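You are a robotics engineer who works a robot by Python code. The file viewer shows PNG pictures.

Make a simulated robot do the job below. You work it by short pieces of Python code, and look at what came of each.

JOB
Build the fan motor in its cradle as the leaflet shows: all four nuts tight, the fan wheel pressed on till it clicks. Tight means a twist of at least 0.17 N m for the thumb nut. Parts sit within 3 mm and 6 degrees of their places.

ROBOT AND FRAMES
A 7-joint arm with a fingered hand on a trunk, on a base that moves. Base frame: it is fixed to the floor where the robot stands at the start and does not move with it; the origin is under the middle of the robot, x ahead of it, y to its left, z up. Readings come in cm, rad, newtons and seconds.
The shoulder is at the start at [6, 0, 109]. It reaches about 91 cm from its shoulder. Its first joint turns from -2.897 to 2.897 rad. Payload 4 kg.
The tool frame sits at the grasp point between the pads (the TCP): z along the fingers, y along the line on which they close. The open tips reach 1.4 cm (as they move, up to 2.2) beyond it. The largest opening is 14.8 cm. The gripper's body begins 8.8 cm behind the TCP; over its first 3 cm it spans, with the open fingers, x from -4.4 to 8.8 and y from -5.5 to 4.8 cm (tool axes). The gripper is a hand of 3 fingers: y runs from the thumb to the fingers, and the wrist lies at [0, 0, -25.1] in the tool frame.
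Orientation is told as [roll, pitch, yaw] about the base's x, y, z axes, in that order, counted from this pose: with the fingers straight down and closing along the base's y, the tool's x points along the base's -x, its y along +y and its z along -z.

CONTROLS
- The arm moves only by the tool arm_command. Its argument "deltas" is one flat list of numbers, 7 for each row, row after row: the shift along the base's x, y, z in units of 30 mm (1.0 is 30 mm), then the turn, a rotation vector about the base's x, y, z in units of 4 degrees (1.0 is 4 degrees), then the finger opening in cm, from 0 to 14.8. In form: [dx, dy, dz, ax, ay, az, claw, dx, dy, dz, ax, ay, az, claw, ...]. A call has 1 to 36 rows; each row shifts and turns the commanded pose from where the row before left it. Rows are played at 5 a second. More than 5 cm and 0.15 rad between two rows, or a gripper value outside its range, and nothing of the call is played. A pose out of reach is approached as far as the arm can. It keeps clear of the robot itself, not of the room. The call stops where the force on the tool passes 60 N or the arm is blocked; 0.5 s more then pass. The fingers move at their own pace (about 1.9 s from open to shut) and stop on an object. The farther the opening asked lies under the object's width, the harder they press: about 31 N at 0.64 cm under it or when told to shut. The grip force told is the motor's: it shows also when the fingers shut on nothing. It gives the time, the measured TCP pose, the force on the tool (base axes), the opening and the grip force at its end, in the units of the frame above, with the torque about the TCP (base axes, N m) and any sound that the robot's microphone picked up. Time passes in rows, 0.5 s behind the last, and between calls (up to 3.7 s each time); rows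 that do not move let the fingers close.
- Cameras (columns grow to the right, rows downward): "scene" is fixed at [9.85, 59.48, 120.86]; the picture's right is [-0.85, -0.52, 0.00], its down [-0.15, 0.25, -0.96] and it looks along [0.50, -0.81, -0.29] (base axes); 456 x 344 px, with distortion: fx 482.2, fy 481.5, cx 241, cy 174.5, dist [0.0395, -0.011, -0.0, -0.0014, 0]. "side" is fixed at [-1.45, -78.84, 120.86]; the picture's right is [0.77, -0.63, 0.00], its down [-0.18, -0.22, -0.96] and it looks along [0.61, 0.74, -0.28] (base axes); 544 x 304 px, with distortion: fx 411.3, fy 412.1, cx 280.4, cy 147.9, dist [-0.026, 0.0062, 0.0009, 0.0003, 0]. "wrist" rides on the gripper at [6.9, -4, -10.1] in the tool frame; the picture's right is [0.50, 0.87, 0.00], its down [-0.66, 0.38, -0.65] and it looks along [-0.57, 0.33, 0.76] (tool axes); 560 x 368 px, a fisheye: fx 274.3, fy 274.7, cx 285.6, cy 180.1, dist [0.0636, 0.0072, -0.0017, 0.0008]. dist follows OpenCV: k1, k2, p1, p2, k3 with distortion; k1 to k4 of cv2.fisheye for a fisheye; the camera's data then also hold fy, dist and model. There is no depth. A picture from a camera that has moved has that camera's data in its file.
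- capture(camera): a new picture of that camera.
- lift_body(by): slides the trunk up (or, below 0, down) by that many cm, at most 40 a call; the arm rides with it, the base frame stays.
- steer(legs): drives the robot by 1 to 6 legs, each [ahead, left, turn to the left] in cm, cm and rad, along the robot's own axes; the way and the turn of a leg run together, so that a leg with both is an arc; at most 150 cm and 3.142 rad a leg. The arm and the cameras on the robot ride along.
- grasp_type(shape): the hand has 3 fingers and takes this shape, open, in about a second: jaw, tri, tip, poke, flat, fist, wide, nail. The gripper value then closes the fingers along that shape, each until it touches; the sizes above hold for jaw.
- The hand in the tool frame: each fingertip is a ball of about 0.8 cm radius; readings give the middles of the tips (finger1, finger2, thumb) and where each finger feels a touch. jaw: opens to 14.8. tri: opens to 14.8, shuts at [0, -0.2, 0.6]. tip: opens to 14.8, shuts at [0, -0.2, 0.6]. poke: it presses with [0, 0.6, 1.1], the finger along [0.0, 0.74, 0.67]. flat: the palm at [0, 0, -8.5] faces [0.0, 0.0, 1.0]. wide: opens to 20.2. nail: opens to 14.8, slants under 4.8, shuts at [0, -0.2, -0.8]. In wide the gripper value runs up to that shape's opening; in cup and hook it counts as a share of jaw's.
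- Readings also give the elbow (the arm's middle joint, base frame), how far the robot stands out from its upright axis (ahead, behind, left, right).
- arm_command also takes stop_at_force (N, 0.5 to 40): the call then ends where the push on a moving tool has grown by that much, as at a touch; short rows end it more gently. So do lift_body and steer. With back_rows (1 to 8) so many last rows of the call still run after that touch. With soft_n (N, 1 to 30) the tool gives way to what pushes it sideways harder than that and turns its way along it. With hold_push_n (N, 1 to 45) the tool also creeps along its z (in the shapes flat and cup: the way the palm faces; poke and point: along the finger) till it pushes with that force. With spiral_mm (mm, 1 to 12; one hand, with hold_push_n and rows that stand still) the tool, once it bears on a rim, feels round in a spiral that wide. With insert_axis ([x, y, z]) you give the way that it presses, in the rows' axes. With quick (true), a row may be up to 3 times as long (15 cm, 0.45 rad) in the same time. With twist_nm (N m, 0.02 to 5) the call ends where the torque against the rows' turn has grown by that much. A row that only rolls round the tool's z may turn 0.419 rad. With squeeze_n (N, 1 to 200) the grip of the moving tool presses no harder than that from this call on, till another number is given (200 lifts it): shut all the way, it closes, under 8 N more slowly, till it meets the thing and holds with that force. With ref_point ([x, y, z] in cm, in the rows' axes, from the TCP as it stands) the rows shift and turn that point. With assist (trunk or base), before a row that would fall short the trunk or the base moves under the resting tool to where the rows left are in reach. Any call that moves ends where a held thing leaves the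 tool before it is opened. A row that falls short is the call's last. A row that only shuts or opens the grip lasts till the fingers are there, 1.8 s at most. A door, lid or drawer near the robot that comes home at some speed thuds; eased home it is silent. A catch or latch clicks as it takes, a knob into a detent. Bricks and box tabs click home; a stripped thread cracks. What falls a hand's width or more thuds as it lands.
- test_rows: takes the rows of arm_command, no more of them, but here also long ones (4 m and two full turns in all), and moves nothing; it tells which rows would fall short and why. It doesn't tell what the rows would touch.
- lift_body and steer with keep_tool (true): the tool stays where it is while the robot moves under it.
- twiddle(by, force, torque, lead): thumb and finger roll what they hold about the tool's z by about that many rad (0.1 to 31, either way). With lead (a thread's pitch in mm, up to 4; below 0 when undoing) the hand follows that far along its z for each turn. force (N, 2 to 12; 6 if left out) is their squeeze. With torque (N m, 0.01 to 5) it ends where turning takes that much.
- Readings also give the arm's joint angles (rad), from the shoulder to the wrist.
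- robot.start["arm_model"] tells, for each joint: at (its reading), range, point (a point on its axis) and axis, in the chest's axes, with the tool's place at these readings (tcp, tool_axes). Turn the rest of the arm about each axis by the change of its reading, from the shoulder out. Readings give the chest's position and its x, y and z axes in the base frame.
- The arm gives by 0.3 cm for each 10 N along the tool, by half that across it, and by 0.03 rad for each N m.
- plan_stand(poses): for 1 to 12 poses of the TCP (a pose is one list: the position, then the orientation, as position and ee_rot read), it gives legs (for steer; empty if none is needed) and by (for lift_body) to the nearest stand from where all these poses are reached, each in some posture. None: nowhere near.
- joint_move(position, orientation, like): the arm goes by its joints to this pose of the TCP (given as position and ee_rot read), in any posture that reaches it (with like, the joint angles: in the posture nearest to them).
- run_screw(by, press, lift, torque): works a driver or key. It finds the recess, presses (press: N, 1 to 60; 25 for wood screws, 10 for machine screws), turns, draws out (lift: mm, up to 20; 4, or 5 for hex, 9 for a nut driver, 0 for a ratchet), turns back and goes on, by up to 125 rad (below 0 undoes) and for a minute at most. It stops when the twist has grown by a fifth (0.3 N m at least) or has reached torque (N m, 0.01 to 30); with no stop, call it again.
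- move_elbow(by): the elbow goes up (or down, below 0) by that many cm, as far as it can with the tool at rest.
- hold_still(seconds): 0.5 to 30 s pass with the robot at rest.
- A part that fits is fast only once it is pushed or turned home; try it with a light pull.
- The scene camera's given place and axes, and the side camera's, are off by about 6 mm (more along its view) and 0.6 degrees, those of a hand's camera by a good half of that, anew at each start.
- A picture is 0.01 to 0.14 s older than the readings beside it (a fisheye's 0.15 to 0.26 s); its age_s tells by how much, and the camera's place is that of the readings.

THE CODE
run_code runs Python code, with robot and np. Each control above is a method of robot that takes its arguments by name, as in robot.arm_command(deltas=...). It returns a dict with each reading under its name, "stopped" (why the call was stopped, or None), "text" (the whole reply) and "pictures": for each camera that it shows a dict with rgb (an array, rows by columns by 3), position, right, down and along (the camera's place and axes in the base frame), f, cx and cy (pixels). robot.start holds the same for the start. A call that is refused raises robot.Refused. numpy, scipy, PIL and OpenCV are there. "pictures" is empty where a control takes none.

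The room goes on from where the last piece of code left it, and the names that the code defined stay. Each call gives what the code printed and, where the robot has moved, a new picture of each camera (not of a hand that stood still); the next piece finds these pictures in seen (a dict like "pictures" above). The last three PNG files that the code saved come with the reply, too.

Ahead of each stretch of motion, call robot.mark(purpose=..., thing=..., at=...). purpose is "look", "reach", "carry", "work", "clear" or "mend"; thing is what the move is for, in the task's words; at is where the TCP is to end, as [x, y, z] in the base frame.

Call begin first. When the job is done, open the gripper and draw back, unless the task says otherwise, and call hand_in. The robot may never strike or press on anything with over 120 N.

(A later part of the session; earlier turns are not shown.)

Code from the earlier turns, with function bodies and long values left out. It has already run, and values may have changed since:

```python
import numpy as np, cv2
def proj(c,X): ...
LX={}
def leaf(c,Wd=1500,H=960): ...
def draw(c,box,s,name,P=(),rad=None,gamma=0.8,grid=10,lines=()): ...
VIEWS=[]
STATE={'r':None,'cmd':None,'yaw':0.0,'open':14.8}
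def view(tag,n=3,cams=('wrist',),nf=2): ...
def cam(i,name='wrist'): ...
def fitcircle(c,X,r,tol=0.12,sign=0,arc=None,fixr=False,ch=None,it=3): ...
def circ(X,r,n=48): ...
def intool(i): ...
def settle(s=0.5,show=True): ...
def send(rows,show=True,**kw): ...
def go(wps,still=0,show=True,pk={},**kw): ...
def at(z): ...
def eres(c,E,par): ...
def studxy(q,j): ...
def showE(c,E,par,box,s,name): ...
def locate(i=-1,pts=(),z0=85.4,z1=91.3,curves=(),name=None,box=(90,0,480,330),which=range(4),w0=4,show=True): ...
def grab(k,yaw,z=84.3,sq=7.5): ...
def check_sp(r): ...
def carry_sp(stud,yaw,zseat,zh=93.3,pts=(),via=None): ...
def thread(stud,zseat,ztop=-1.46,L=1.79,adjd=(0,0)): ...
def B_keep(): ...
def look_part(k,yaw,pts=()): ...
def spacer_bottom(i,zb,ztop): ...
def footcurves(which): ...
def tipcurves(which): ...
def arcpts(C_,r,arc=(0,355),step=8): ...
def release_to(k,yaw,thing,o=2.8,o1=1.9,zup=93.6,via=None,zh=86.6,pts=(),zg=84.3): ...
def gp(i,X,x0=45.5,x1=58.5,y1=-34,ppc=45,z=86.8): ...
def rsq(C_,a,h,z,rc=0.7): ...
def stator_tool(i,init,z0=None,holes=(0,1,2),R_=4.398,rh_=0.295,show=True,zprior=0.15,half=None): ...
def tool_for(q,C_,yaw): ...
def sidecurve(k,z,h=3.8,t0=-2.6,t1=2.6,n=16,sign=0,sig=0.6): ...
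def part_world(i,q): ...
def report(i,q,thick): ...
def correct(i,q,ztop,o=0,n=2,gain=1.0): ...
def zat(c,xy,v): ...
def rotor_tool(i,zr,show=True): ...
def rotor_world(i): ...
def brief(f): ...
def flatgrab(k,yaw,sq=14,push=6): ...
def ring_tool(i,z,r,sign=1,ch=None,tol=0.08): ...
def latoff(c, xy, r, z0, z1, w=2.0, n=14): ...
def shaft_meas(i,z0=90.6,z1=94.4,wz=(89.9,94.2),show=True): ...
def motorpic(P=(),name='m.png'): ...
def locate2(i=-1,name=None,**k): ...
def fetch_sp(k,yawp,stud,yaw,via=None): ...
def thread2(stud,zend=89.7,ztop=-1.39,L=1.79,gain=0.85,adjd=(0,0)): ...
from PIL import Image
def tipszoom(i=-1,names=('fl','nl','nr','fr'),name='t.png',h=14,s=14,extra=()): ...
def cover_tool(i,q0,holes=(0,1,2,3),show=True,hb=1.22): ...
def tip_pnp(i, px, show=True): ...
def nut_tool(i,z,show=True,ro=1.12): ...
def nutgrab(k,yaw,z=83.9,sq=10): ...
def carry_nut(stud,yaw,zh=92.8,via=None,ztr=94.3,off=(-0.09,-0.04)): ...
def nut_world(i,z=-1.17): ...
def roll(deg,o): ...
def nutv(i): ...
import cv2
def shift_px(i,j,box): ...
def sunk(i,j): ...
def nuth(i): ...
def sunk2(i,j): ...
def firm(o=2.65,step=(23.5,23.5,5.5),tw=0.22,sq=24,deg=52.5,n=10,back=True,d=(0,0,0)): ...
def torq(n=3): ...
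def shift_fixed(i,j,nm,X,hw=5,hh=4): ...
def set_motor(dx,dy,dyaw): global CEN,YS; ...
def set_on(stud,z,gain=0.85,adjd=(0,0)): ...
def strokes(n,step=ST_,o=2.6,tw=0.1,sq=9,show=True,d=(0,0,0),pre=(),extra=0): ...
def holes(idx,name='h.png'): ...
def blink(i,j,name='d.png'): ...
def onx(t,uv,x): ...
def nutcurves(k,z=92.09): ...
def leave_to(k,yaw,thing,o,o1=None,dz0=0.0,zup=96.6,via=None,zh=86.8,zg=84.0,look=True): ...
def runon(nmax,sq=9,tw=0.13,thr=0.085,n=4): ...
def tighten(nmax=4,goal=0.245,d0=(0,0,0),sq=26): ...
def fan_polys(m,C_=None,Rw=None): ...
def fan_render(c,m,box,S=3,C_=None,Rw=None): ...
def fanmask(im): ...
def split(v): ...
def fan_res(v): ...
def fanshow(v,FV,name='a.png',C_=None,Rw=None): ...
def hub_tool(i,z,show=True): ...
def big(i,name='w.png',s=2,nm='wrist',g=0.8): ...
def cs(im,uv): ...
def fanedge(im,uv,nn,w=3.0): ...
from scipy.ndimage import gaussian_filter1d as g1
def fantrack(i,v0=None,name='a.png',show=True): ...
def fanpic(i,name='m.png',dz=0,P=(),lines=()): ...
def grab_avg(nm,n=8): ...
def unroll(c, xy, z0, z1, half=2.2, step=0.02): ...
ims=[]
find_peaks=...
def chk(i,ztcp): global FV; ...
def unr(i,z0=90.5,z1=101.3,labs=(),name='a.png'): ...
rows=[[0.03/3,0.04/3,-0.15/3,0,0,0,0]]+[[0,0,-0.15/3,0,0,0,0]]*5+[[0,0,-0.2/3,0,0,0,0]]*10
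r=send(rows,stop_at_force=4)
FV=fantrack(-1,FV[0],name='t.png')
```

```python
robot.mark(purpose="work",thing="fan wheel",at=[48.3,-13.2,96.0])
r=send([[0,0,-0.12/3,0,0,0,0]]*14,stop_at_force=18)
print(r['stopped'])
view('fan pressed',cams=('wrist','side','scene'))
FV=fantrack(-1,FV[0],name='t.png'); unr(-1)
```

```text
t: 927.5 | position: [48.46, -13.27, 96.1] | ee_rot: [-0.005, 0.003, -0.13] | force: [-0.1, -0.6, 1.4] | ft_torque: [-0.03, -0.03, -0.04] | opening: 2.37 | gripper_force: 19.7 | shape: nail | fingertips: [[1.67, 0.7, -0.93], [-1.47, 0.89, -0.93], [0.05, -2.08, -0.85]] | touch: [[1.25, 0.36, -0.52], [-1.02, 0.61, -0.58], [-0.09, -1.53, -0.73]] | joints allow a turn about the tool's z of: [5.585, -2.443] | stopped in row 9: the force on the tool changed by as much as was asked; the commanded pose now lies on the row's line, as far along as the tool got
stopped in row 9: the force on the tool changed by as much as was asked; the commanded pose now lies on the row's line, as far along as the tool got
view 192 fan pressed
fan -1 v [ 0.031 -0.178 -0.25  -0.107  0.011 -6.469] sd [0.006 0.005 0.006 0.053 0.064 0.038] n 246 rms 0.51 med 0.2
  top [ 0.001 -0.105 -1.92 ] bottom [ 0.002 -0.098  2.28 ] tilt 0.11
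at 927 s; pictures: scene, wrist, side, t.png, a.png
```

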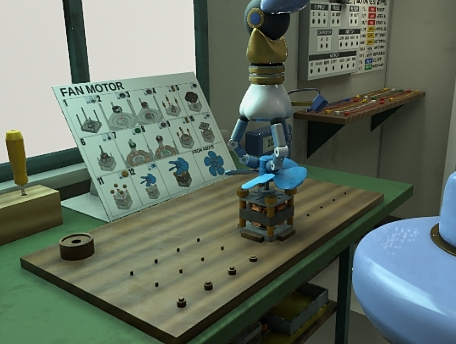

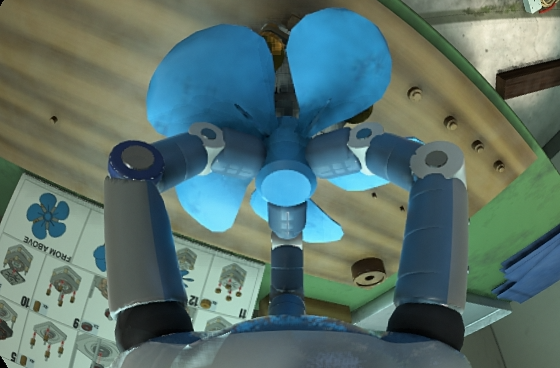

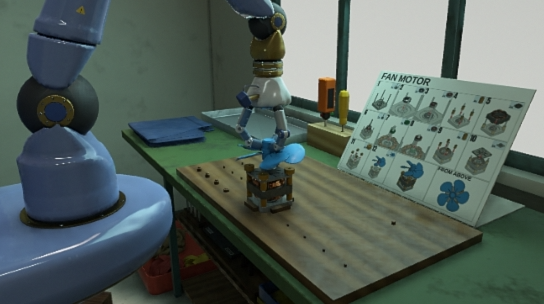

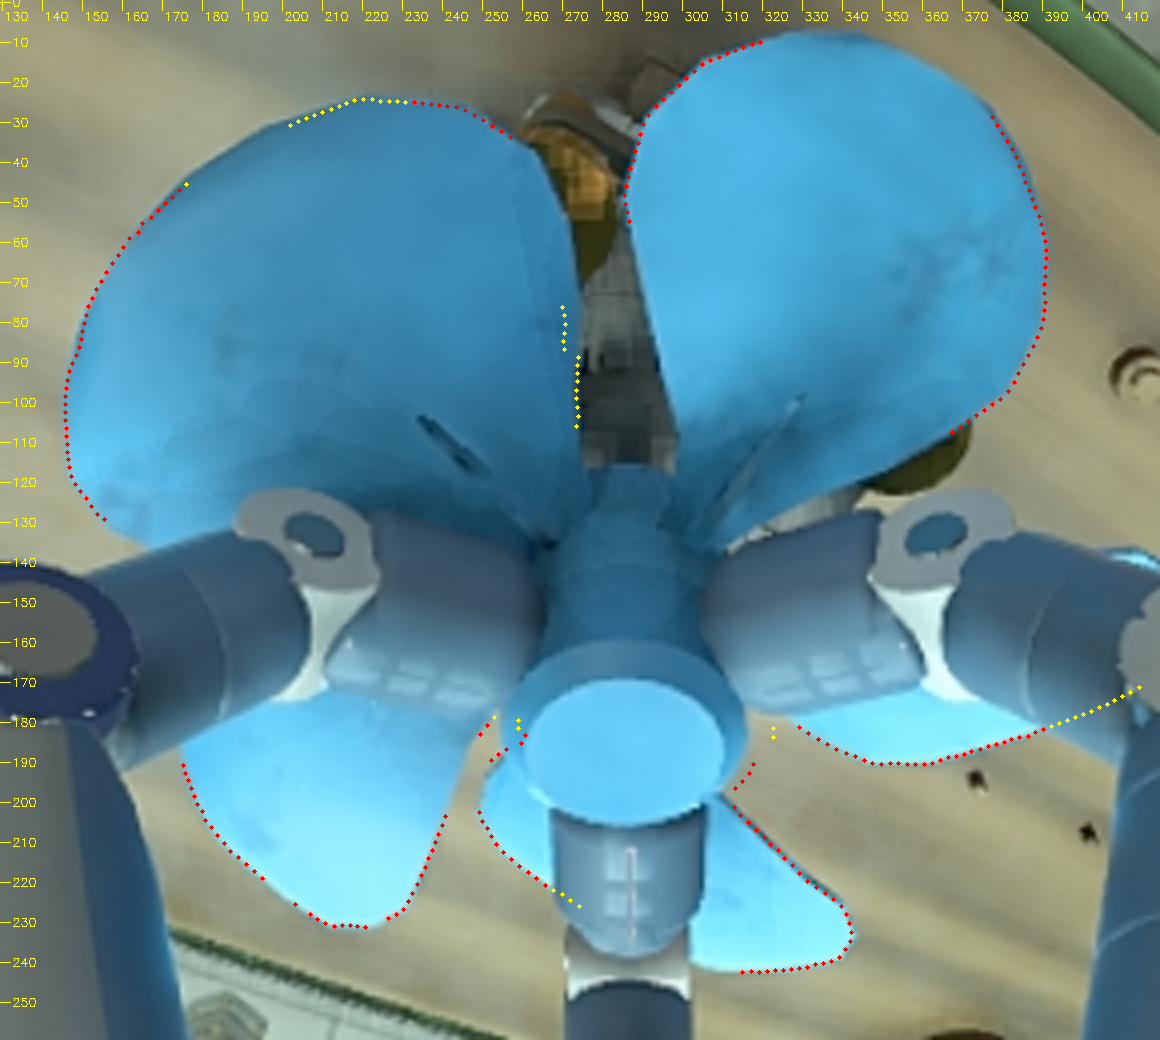

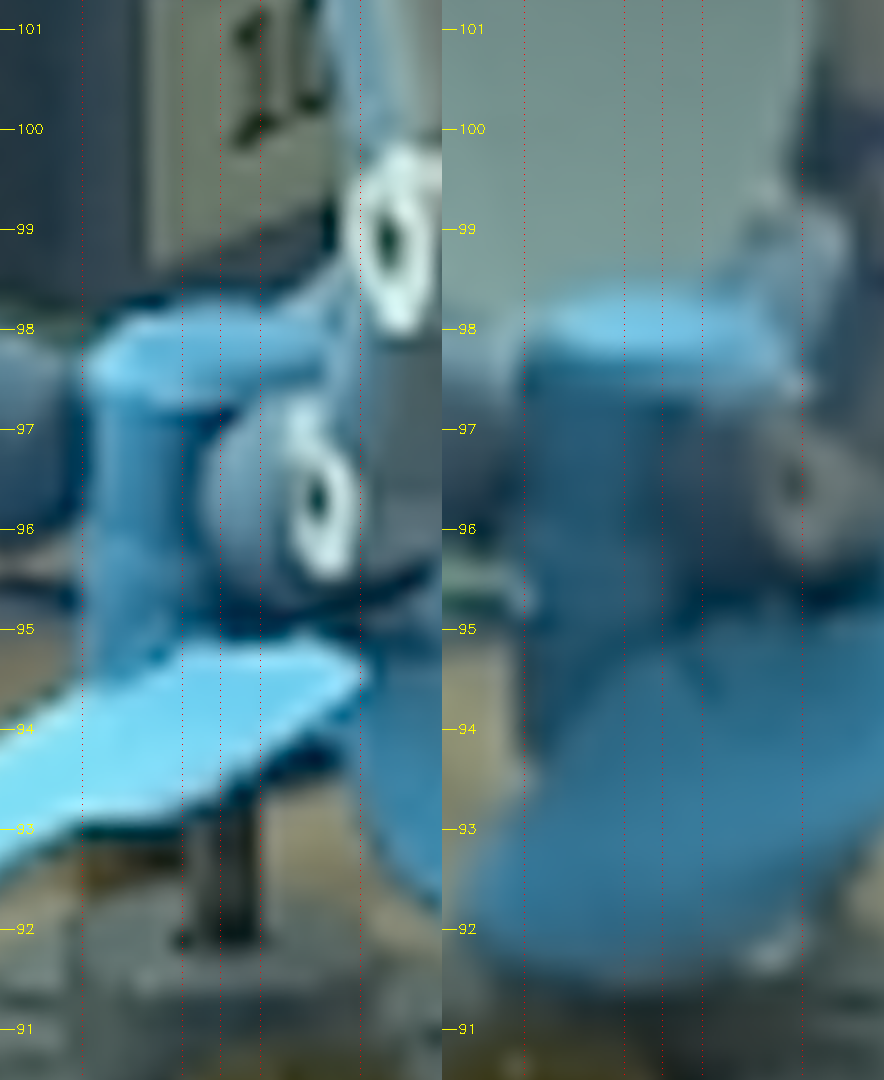

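```python
def lp(u,v): return LX['tl']*(1-u)*(1-v)+LX['tr']*u*(1-v)+LX['bl']*(1-u)*v+LX['br']*u*v
sc=[]
for i in range(len(VIEWS)):
    if 'wrist' not in VIEWS[i]: continue
    c=cam(i); X=lp(0.5,0.78); 
    if (X-c['position'])@c['along']<=0: continue
    uv=proj(c,np.array([X,lp(0.55,0.78),lp(0.5,0.85)]))
    if not(20<uv[0,0]<540 and 20<uv[0,1]<350): continue
    A=abs(np.cross(np.r_[uv[1]-uv[0],0],np.r_[uv[2]-uv[0],0])[2]); sc.append((A,i,uv[0].round()))
sc.sort(key=lambda x:-x[0]); print([(round(a),i,u.tolist()) for a,i,u in sc[:30]])
ims=[]
for a,i,u in sc[:24]:
    im=leaf(cam(i))[580:940,600:900]; im=cv2.resize(im,(200,240)); cv2.putText(im,str(i),(3,15),0,0.5,(255,0,0),2); ims.append(im)
Image.fromarray(np.concatenate([np.concatenate(ims[k:k+8],1) for k in range(0,24,8)],0)).save('a.png')
```

```text
[(1052, 78, [55.0, 265.0]), (1047, 77, [55.0, 262.0]), (886, 75, [78.0, 231.0]), (886, 76, [78.0, 231.0]), (685, 34, [252.0, 317.0]), (685, 35, [252.0, 316.0]), (673, 23, [241.0, 338.0]), (672, 22, [241.0, 336.0]), (629, 24, [246.0, 318.0]), (614, 33, [253.0, 292.0]), (601, 104, [372.0, 327.0]), (591, 103, [372.0, 326.0]), (589, 21, [245.0, 301.0]), (528, 101, [365.0, 298.0]), (528, 102, [365.0, 298.0]), (480, 109, [22.0, 249.0]), (443, 40, [250.0, 345.0]), (418, 39, [251.0, 327.0]), (315, 69, [506.0, 318.0]), (314, 70, [506.0, 319.0]), (314, 71, [506.0, 319.0]), (310, 95, [33.0, 239.0]), (304, 168, [288.0, 341.0]), (303, 127, [69.0, 254.0]), (303, 128, [67.0, 255.0]), (303, 125, [68.0, 256.0]), (302, 126, [68.0, 257.0]), (302, 124, [68.0, 258.0]), (296, 68, [497.0, 296.0]), (292, 183, [48.0, 246.0])]
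at 927 s; pictures: a.png
```

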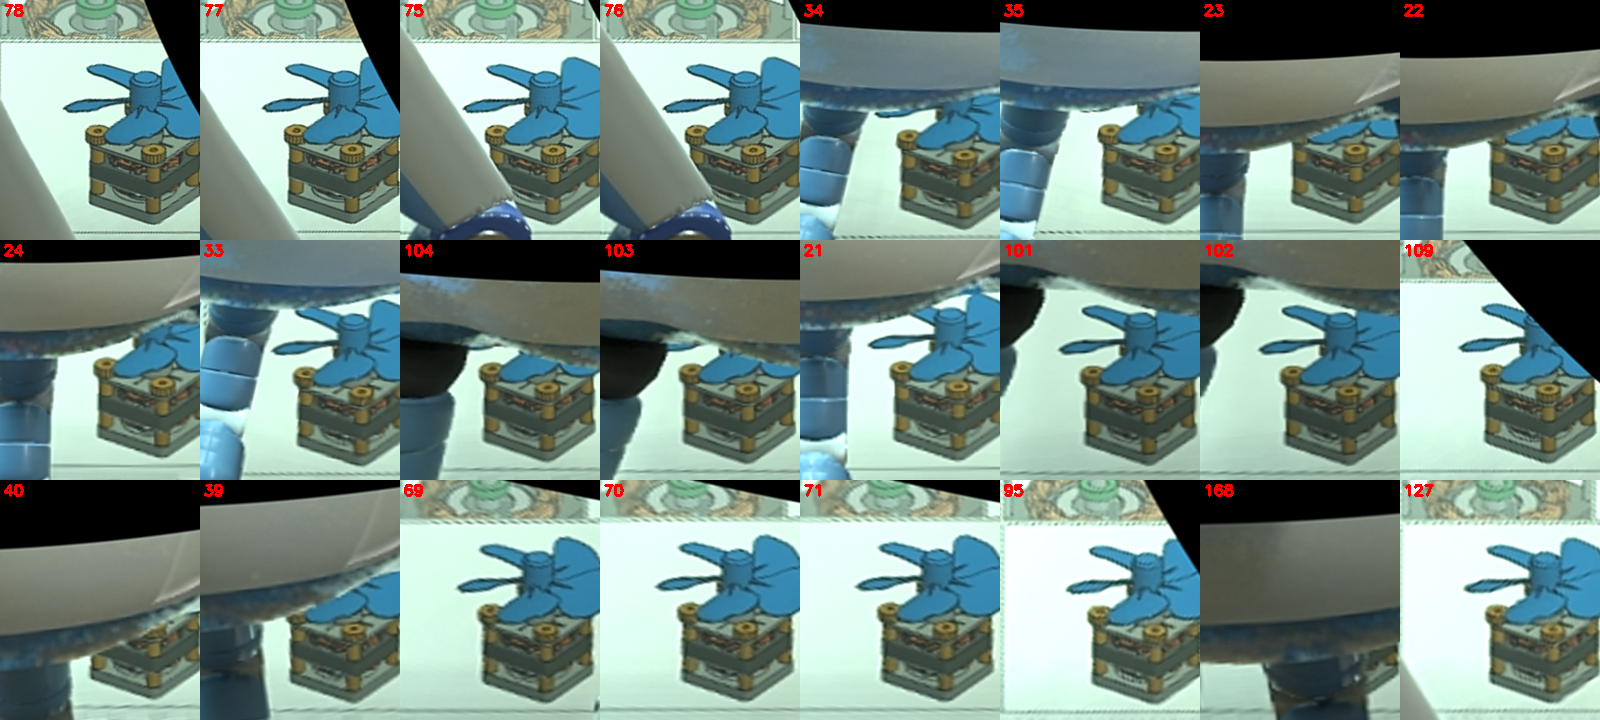

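```python
ims=[]
for i in(78,76):
    im=leaf(cam(i),4500,2880)[1950:2790,2100:2900].copy()
    im=cv2.resize(im,None,fx=1.0,fy=1.0)
    for x in range(0,800,50): cv2.putText(im,str(x),(x,12),0,0.35,(255,0,0)); im[:8,x]=(255,0,0)
    for y in range(0,840,50): cv2.putText(im,str(y),(10,y+4),0,0.35,(255,0,0)); im[y,:8]=(255,0,0)
    ims.append(im)
Image.fromarray(np.concatenate(ims,1)).save('a.png')
print(np.linalg.norm(LX['tr']-LX['tl']),np.linalg.norm(LX['bl']-LX['tl']))
```

```text
42.10248364120921 29.654803914547053
at 927 s; pictures: a.png
```

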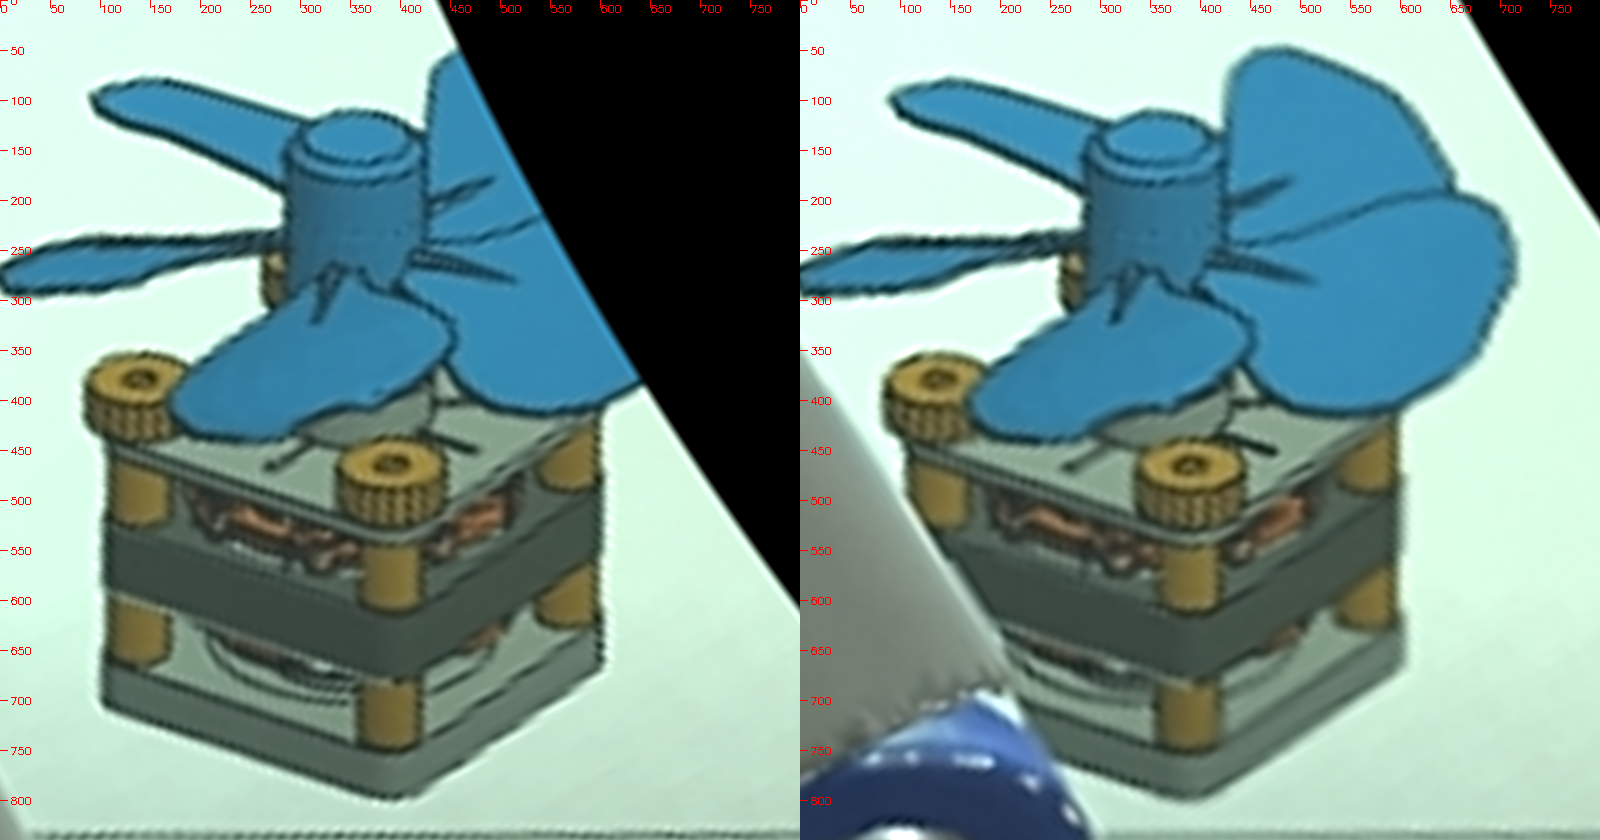

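```python
robot.mark(purpose="work",thing="fan wheel",at=[48.4,-13.25,96.3])
r=send([[0,0,0.06/3,0,0,0,0]]*5+[[0,0,0,0,0,0,0]]*4)
view('fan pulled',cams=('wrist','side','scene'))
FV=fantrack(-1,FV[0],name='t.png'); unr(-1); blink(192,len(VIEWS)-1)
```

```text
t: 929.3 | position: [48.39, -13.17, 96.24] | ee_rot: [-0.003, 0.003, -0.128] | force: [-0.1, -0.6, -2.7] | mean force: [0.43, -0.31, -3.09] | ft_torque: [-0.01, -0.01, -0.01] | opening: 2.35 | gripper_force: 19.6 | shape: nail | fingertips: [[1.67, 0.7, -0.93], [-1.47, 0.89, -0.93], [0.0, -2.13, -0.89]] | touch: [[1.37, 0.39, -0.65], [-0.95, 0.65, -0.62], [-0.1, -1.45, -0.75]] | joints allow a turn about the tool's z of: [4.712, -1.571]
view 193 fan pulled
fan -1 v [ 0.023 -0.175 -0.203  0.066 -0.003 -6.293] sd [0.006 0.004 0.006 0.053 0.06  0.037] n 246 rms 0.49 med 0.2
  top [-0.007 -0.102 -1.873] bottom [-0.007 -0.107  2.327] tilt 0.07
at 929 s; pictures: scene, wrist, side, t.png, a.png, d.png
```

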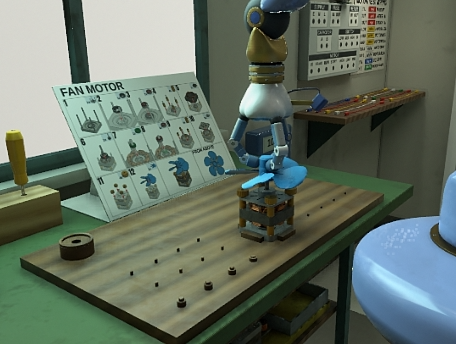

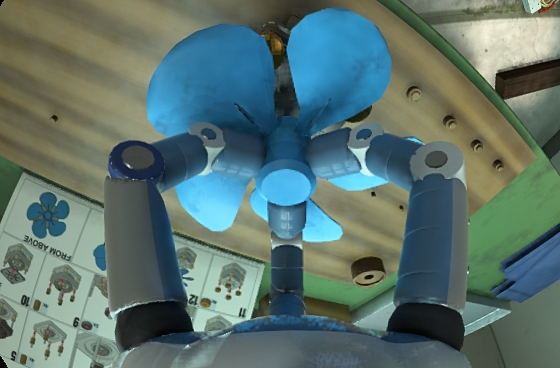

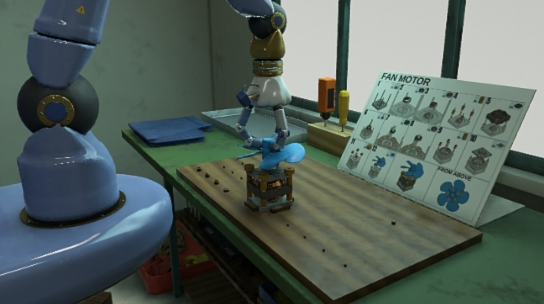

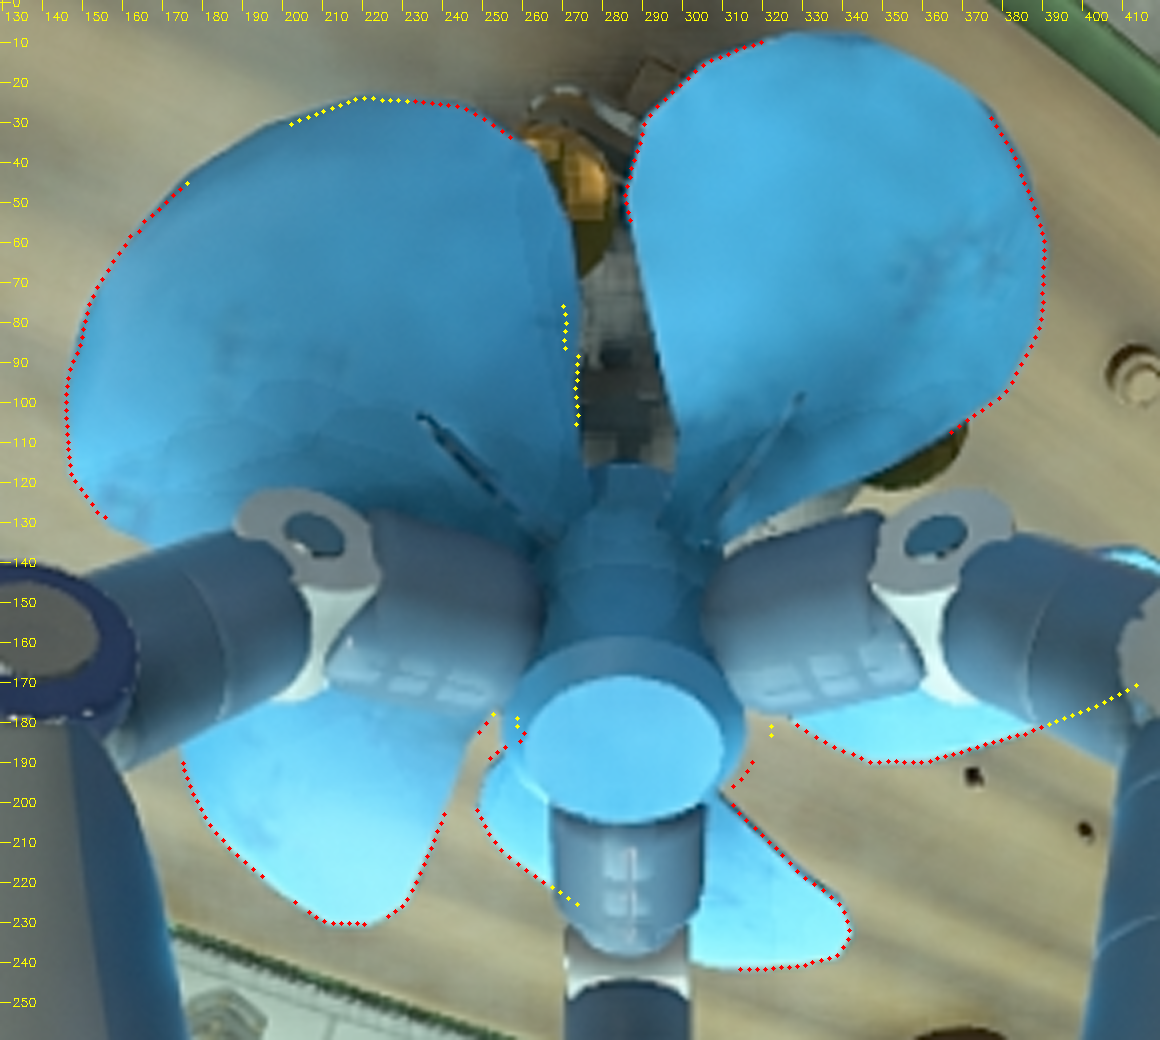

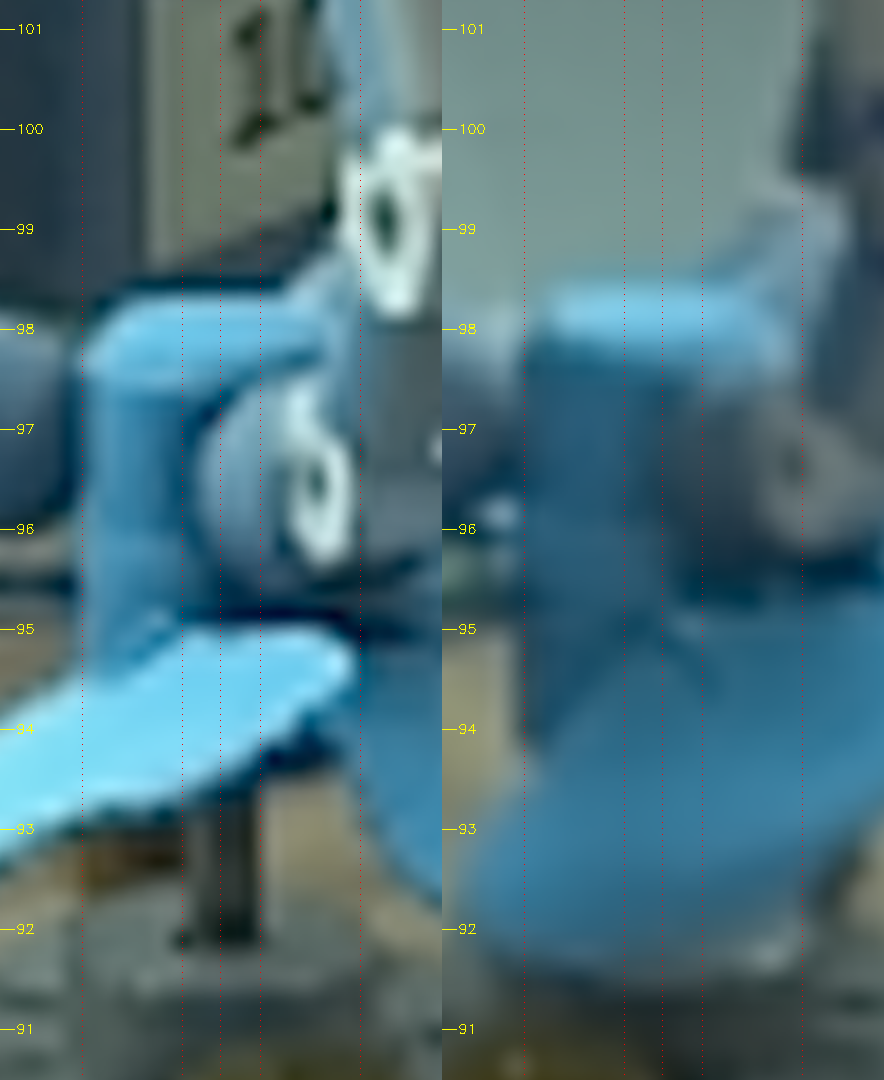

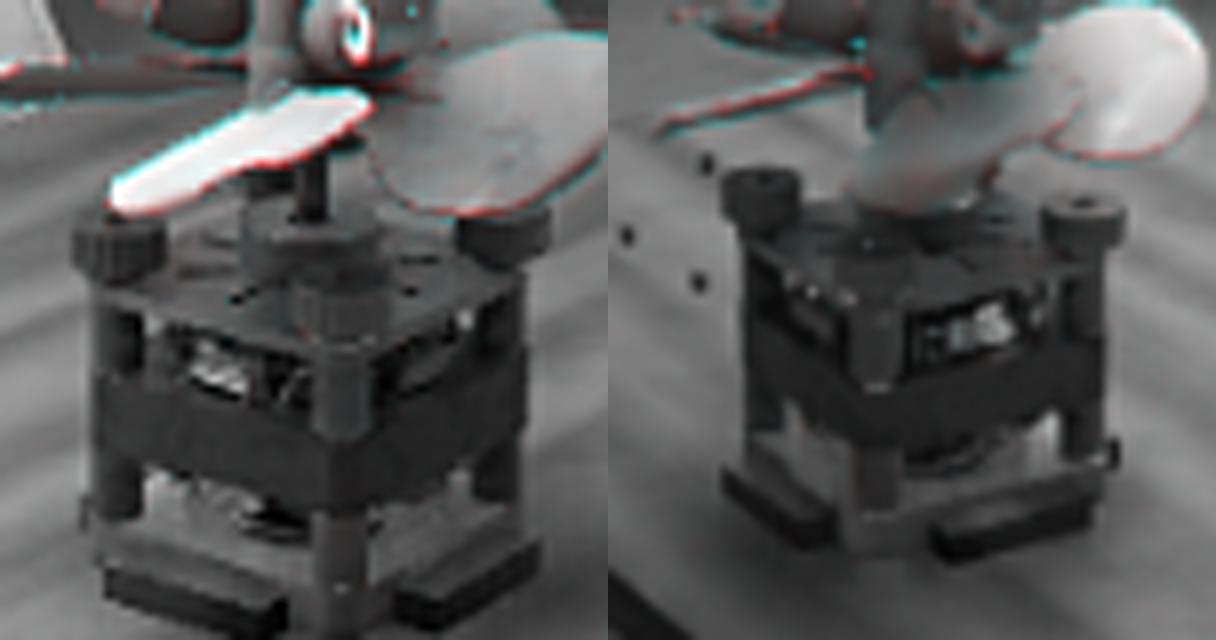

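```python
for i in(51,55,56,57,61,63,64,101,105,185,189,190,191,193):
    r_=VIEWS[i]['r']; print(i,VIEWS[i]['tag'],r_.get('mean force'),r_.get('force'))
```

```text
51 above stator [0.18, 0.2, -0.23] [0.3, 0.0, -0.3]
55 stator lifted [0.01, -0.14, -5.8] [0.7, -0.3, -6.3]
56 stator over studs [0.09, -0.17, -5.8] [0.8, -0.4, -5.7]
57 stator near [-0.12, -0.11, -5.48] [-0.7, 0.3, -5.6]
61 above rotor [0.35, 0.04, 0.09] [0.0, 0.3, 0.4]
63 rotor lifted [0.24, -0.15, -2.42] [0.0, -0.4, -1.7]
64 rotor over bore [0.12, -0.01, -2.04] [0.1, 0.2, -2.4]
101 above cover [0.12, -0.04, -0.49] [-0.1, 0.2, -0.9]
105 cover over shaft [0.01, 0.58, -0.7] [0.0, 0.4, -0.8]
185 above fan [0.21, 0.03, -0.18] [0.1, 0.1, 0.2]
189 fan hover [-0.17, 0.23, -0.53] [0.7, 1.2, -0.4]
190 fan hover2 [0.09, -0.25, -0.73] [-0.5, -0.6, 0.0]
191 fan on [-0.17, -0.12, -2.33] [0.2, -0.7, -3.0]
193 fan pulled [0.43, -0.31, -3.09] [-0.1, -0.6, -2.7]
at 929 s; pictures: none, as the robot has not moved
```

```python
robot.mark(purpose="clear",thing="fan wheel",at=[42.0,-13.2,110.0])
r=send([[0,0,-0.12/3,0,0,0,0],[0,0,-0.1/3,0,0,0,0],[0,0,0,0,0,0,0],[0,0,0,0,0,0,4.1]])
print(r['opening'],r.get('touch'))
assert r['opening']>3.5
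p=np.array(r['position']); STATE['est']=(p,STATE['est'][1])
r=go([dict(p=at(98.0),o=4.1,v=6,rnd=0.8),dict(p=at(102.0),o=4.6,v=12,rnd=2),dict(p=[42.0,-13.2,110.0],o=10,v=16)],still=4)
view('done',cams=('wrist','side','scene'))
unr(-1); blink(185,len(VIEWS)-1); big(-1)
```

```text
t: 931.2 | position: [48.36, -13.35, 96.11] | ee_rot: [-0.003, 0.003, -0.128] | force: [-0.1, -0.3, 0.0] | mean force: [0.26, -0.22, 0.97] | ft_torque: [0.0, 0.01, 0.0] | opening: 4.04 | gripper_force: 0.0 | shape: nail | fingertips: [[2.56, 1.47, -0.71], [-2.47, 1.34, -0.78], [-0.04, -2.86, -0.77]] | joints allow a turn about the tool's z of: [5.585, -2.443]
4.04 None
t: 933.9 | position: [41.95, -13.05, 109.94] | ee_rot: [-0.003, 0.003, -0.128] | force: [0.0, 0.2, 0.7] | mean force: [0.13, -0.09, -0.21] | ft_torque: [0.02, 0.02, -0.01] | opening: 9.74 | gripper_force: 0.0 | shape: nail | fingertips: [[4.93, 2.86, 0.6], [-5.0, 2.86, 0.56], [0.0, -5.82, 0.56]] | joints allow a turn about the tool's z of: [4.712, -1.396]
rows 13 err [-0.05  0.15 -0.06] rot err deg [ 0.11 -0.01  0.11]
view 194 done
at 934 s; pictures: scene, wrist, side, a.png, d.png, w.png
```

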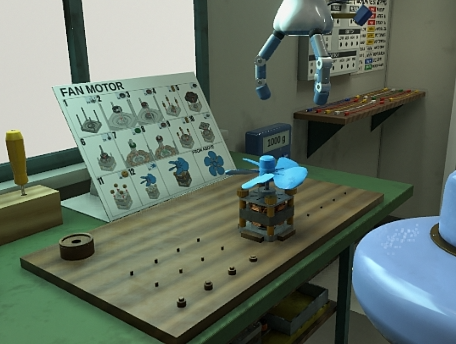

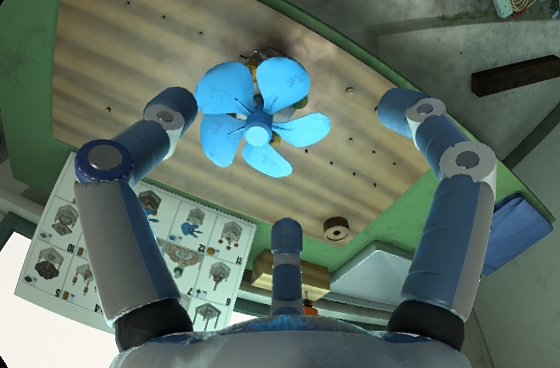

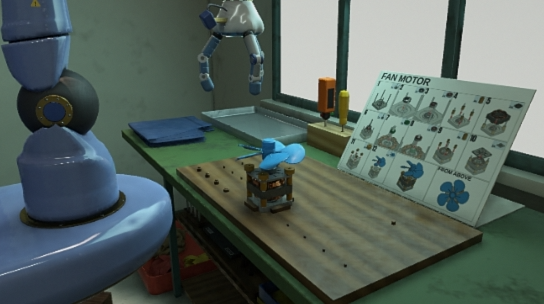

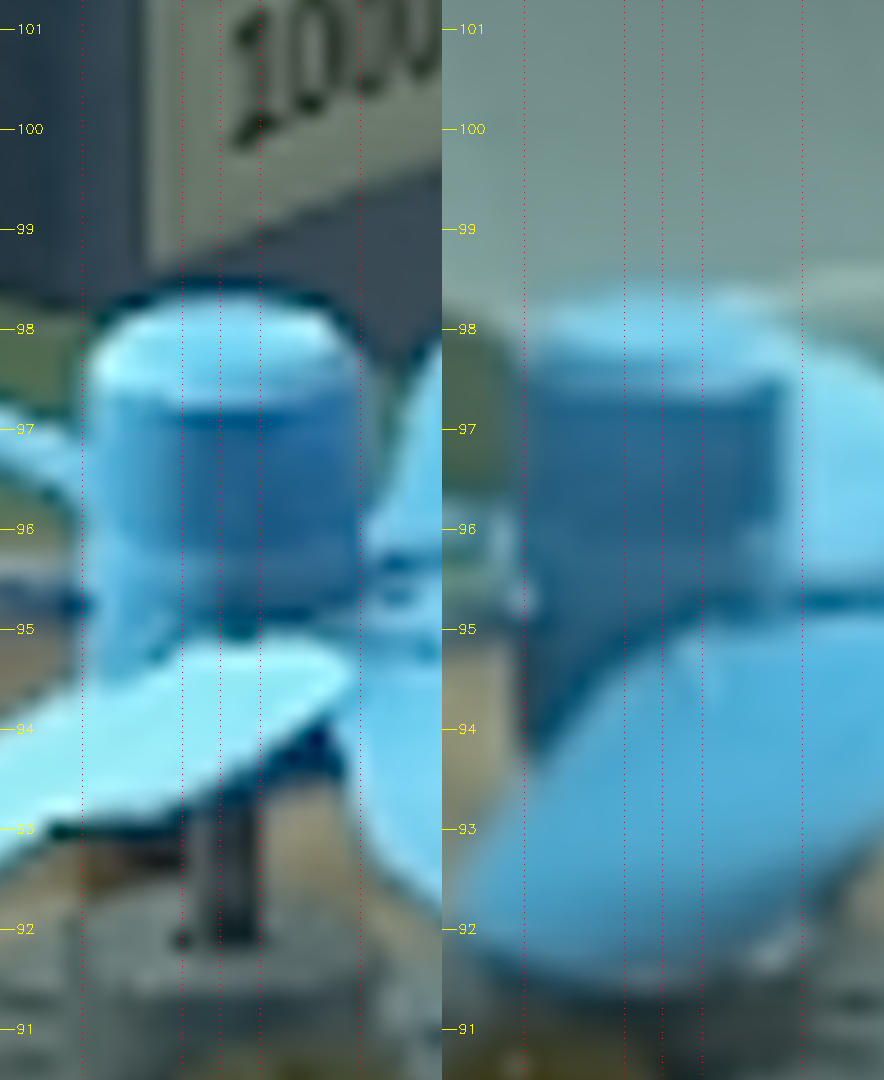

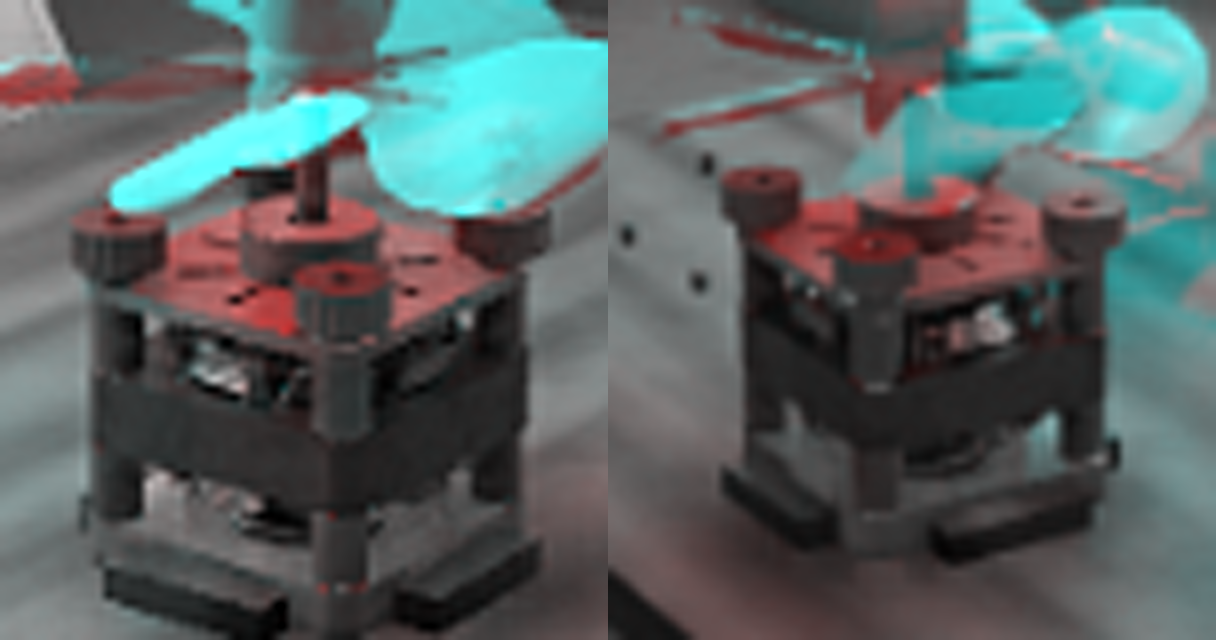

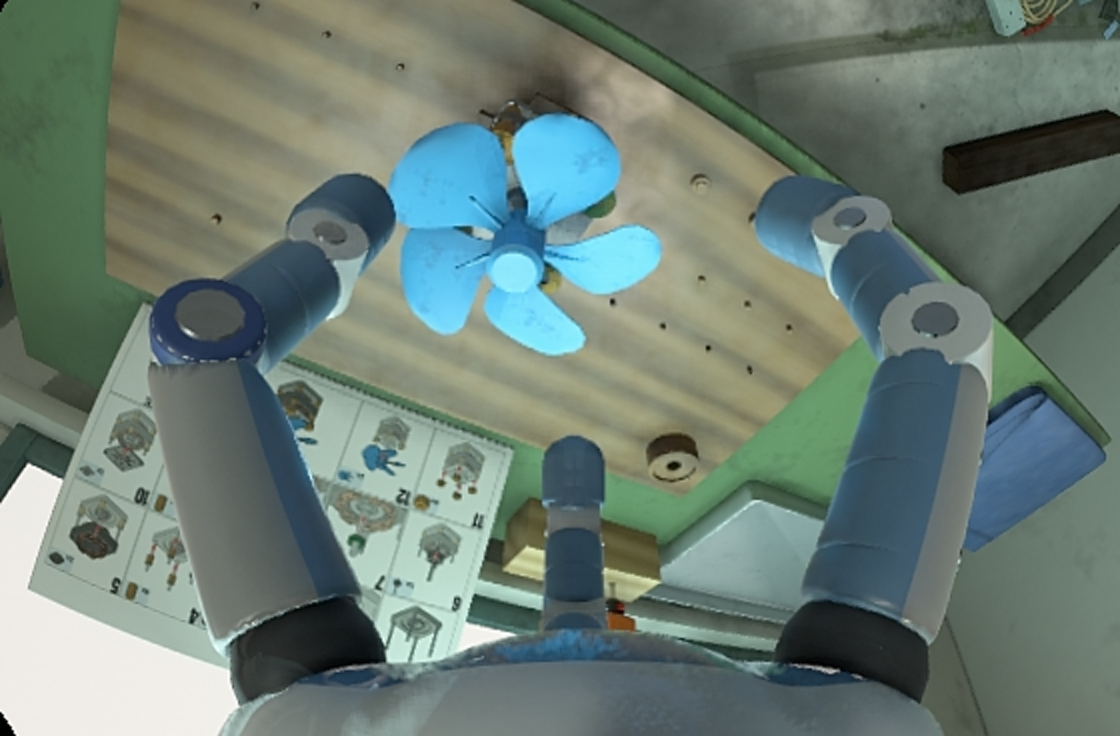

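```python
for nm,fn_ in(('scene','a.png'),('side','b.png')):
    A=np.asarray(robot.start['pictures'][nm]['rgb'],float);B=VIEWS[-1][nm]['rgb']
    im=(255*(np.clip(np.concatenate([A,B],1),0,255)/255)**0.75).astype(np.uint8)
    Image.fromarray(cv2.resize(im,None,fx=1.7,fy=1.7,interpolation=cv2.INTER_CUBIC)).save(fn_)
```

```text
at 934 s; pictures: a.png, b.png
```

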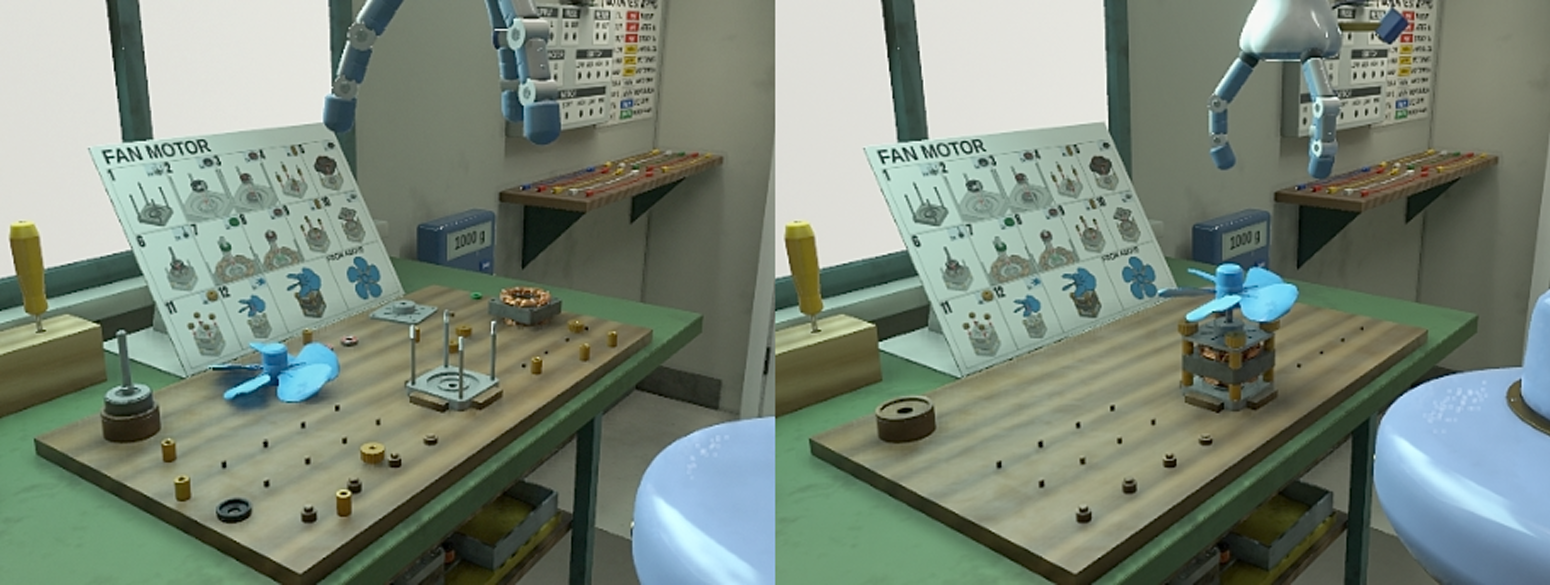

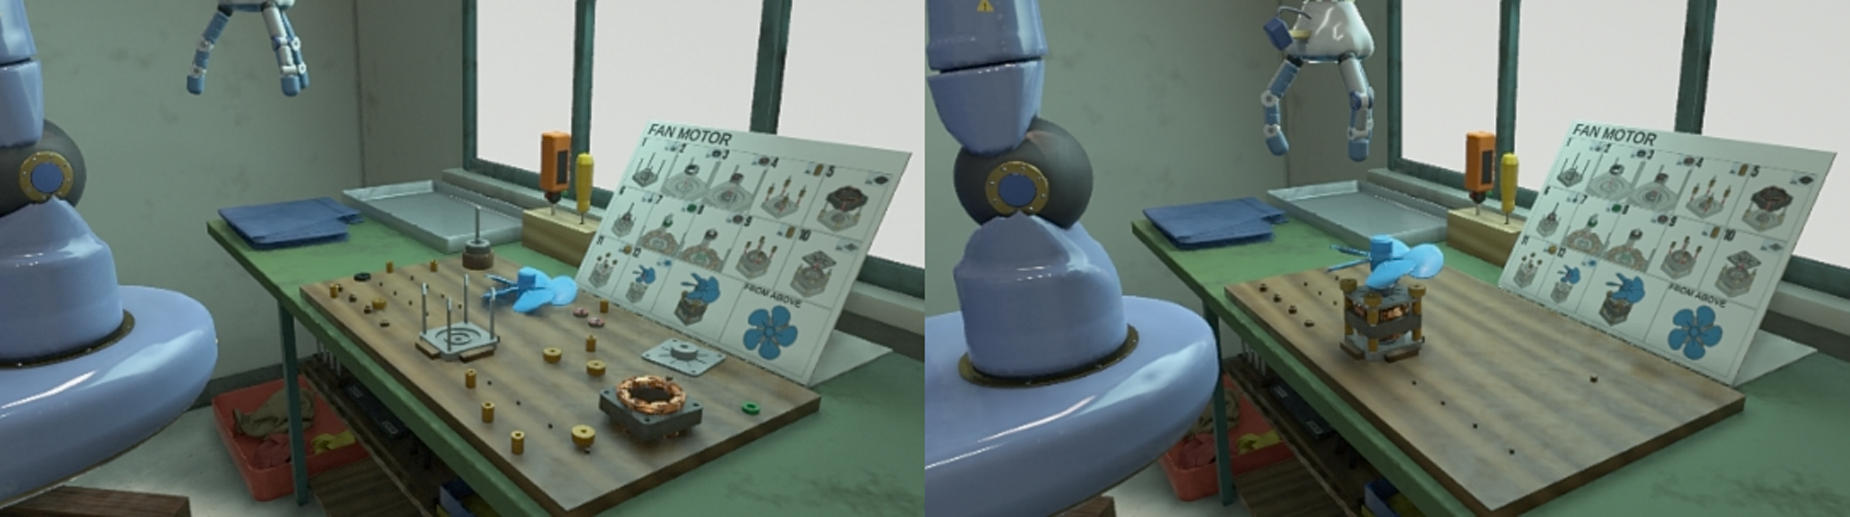

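Request:
hand_in()

```text
Handed in.
```

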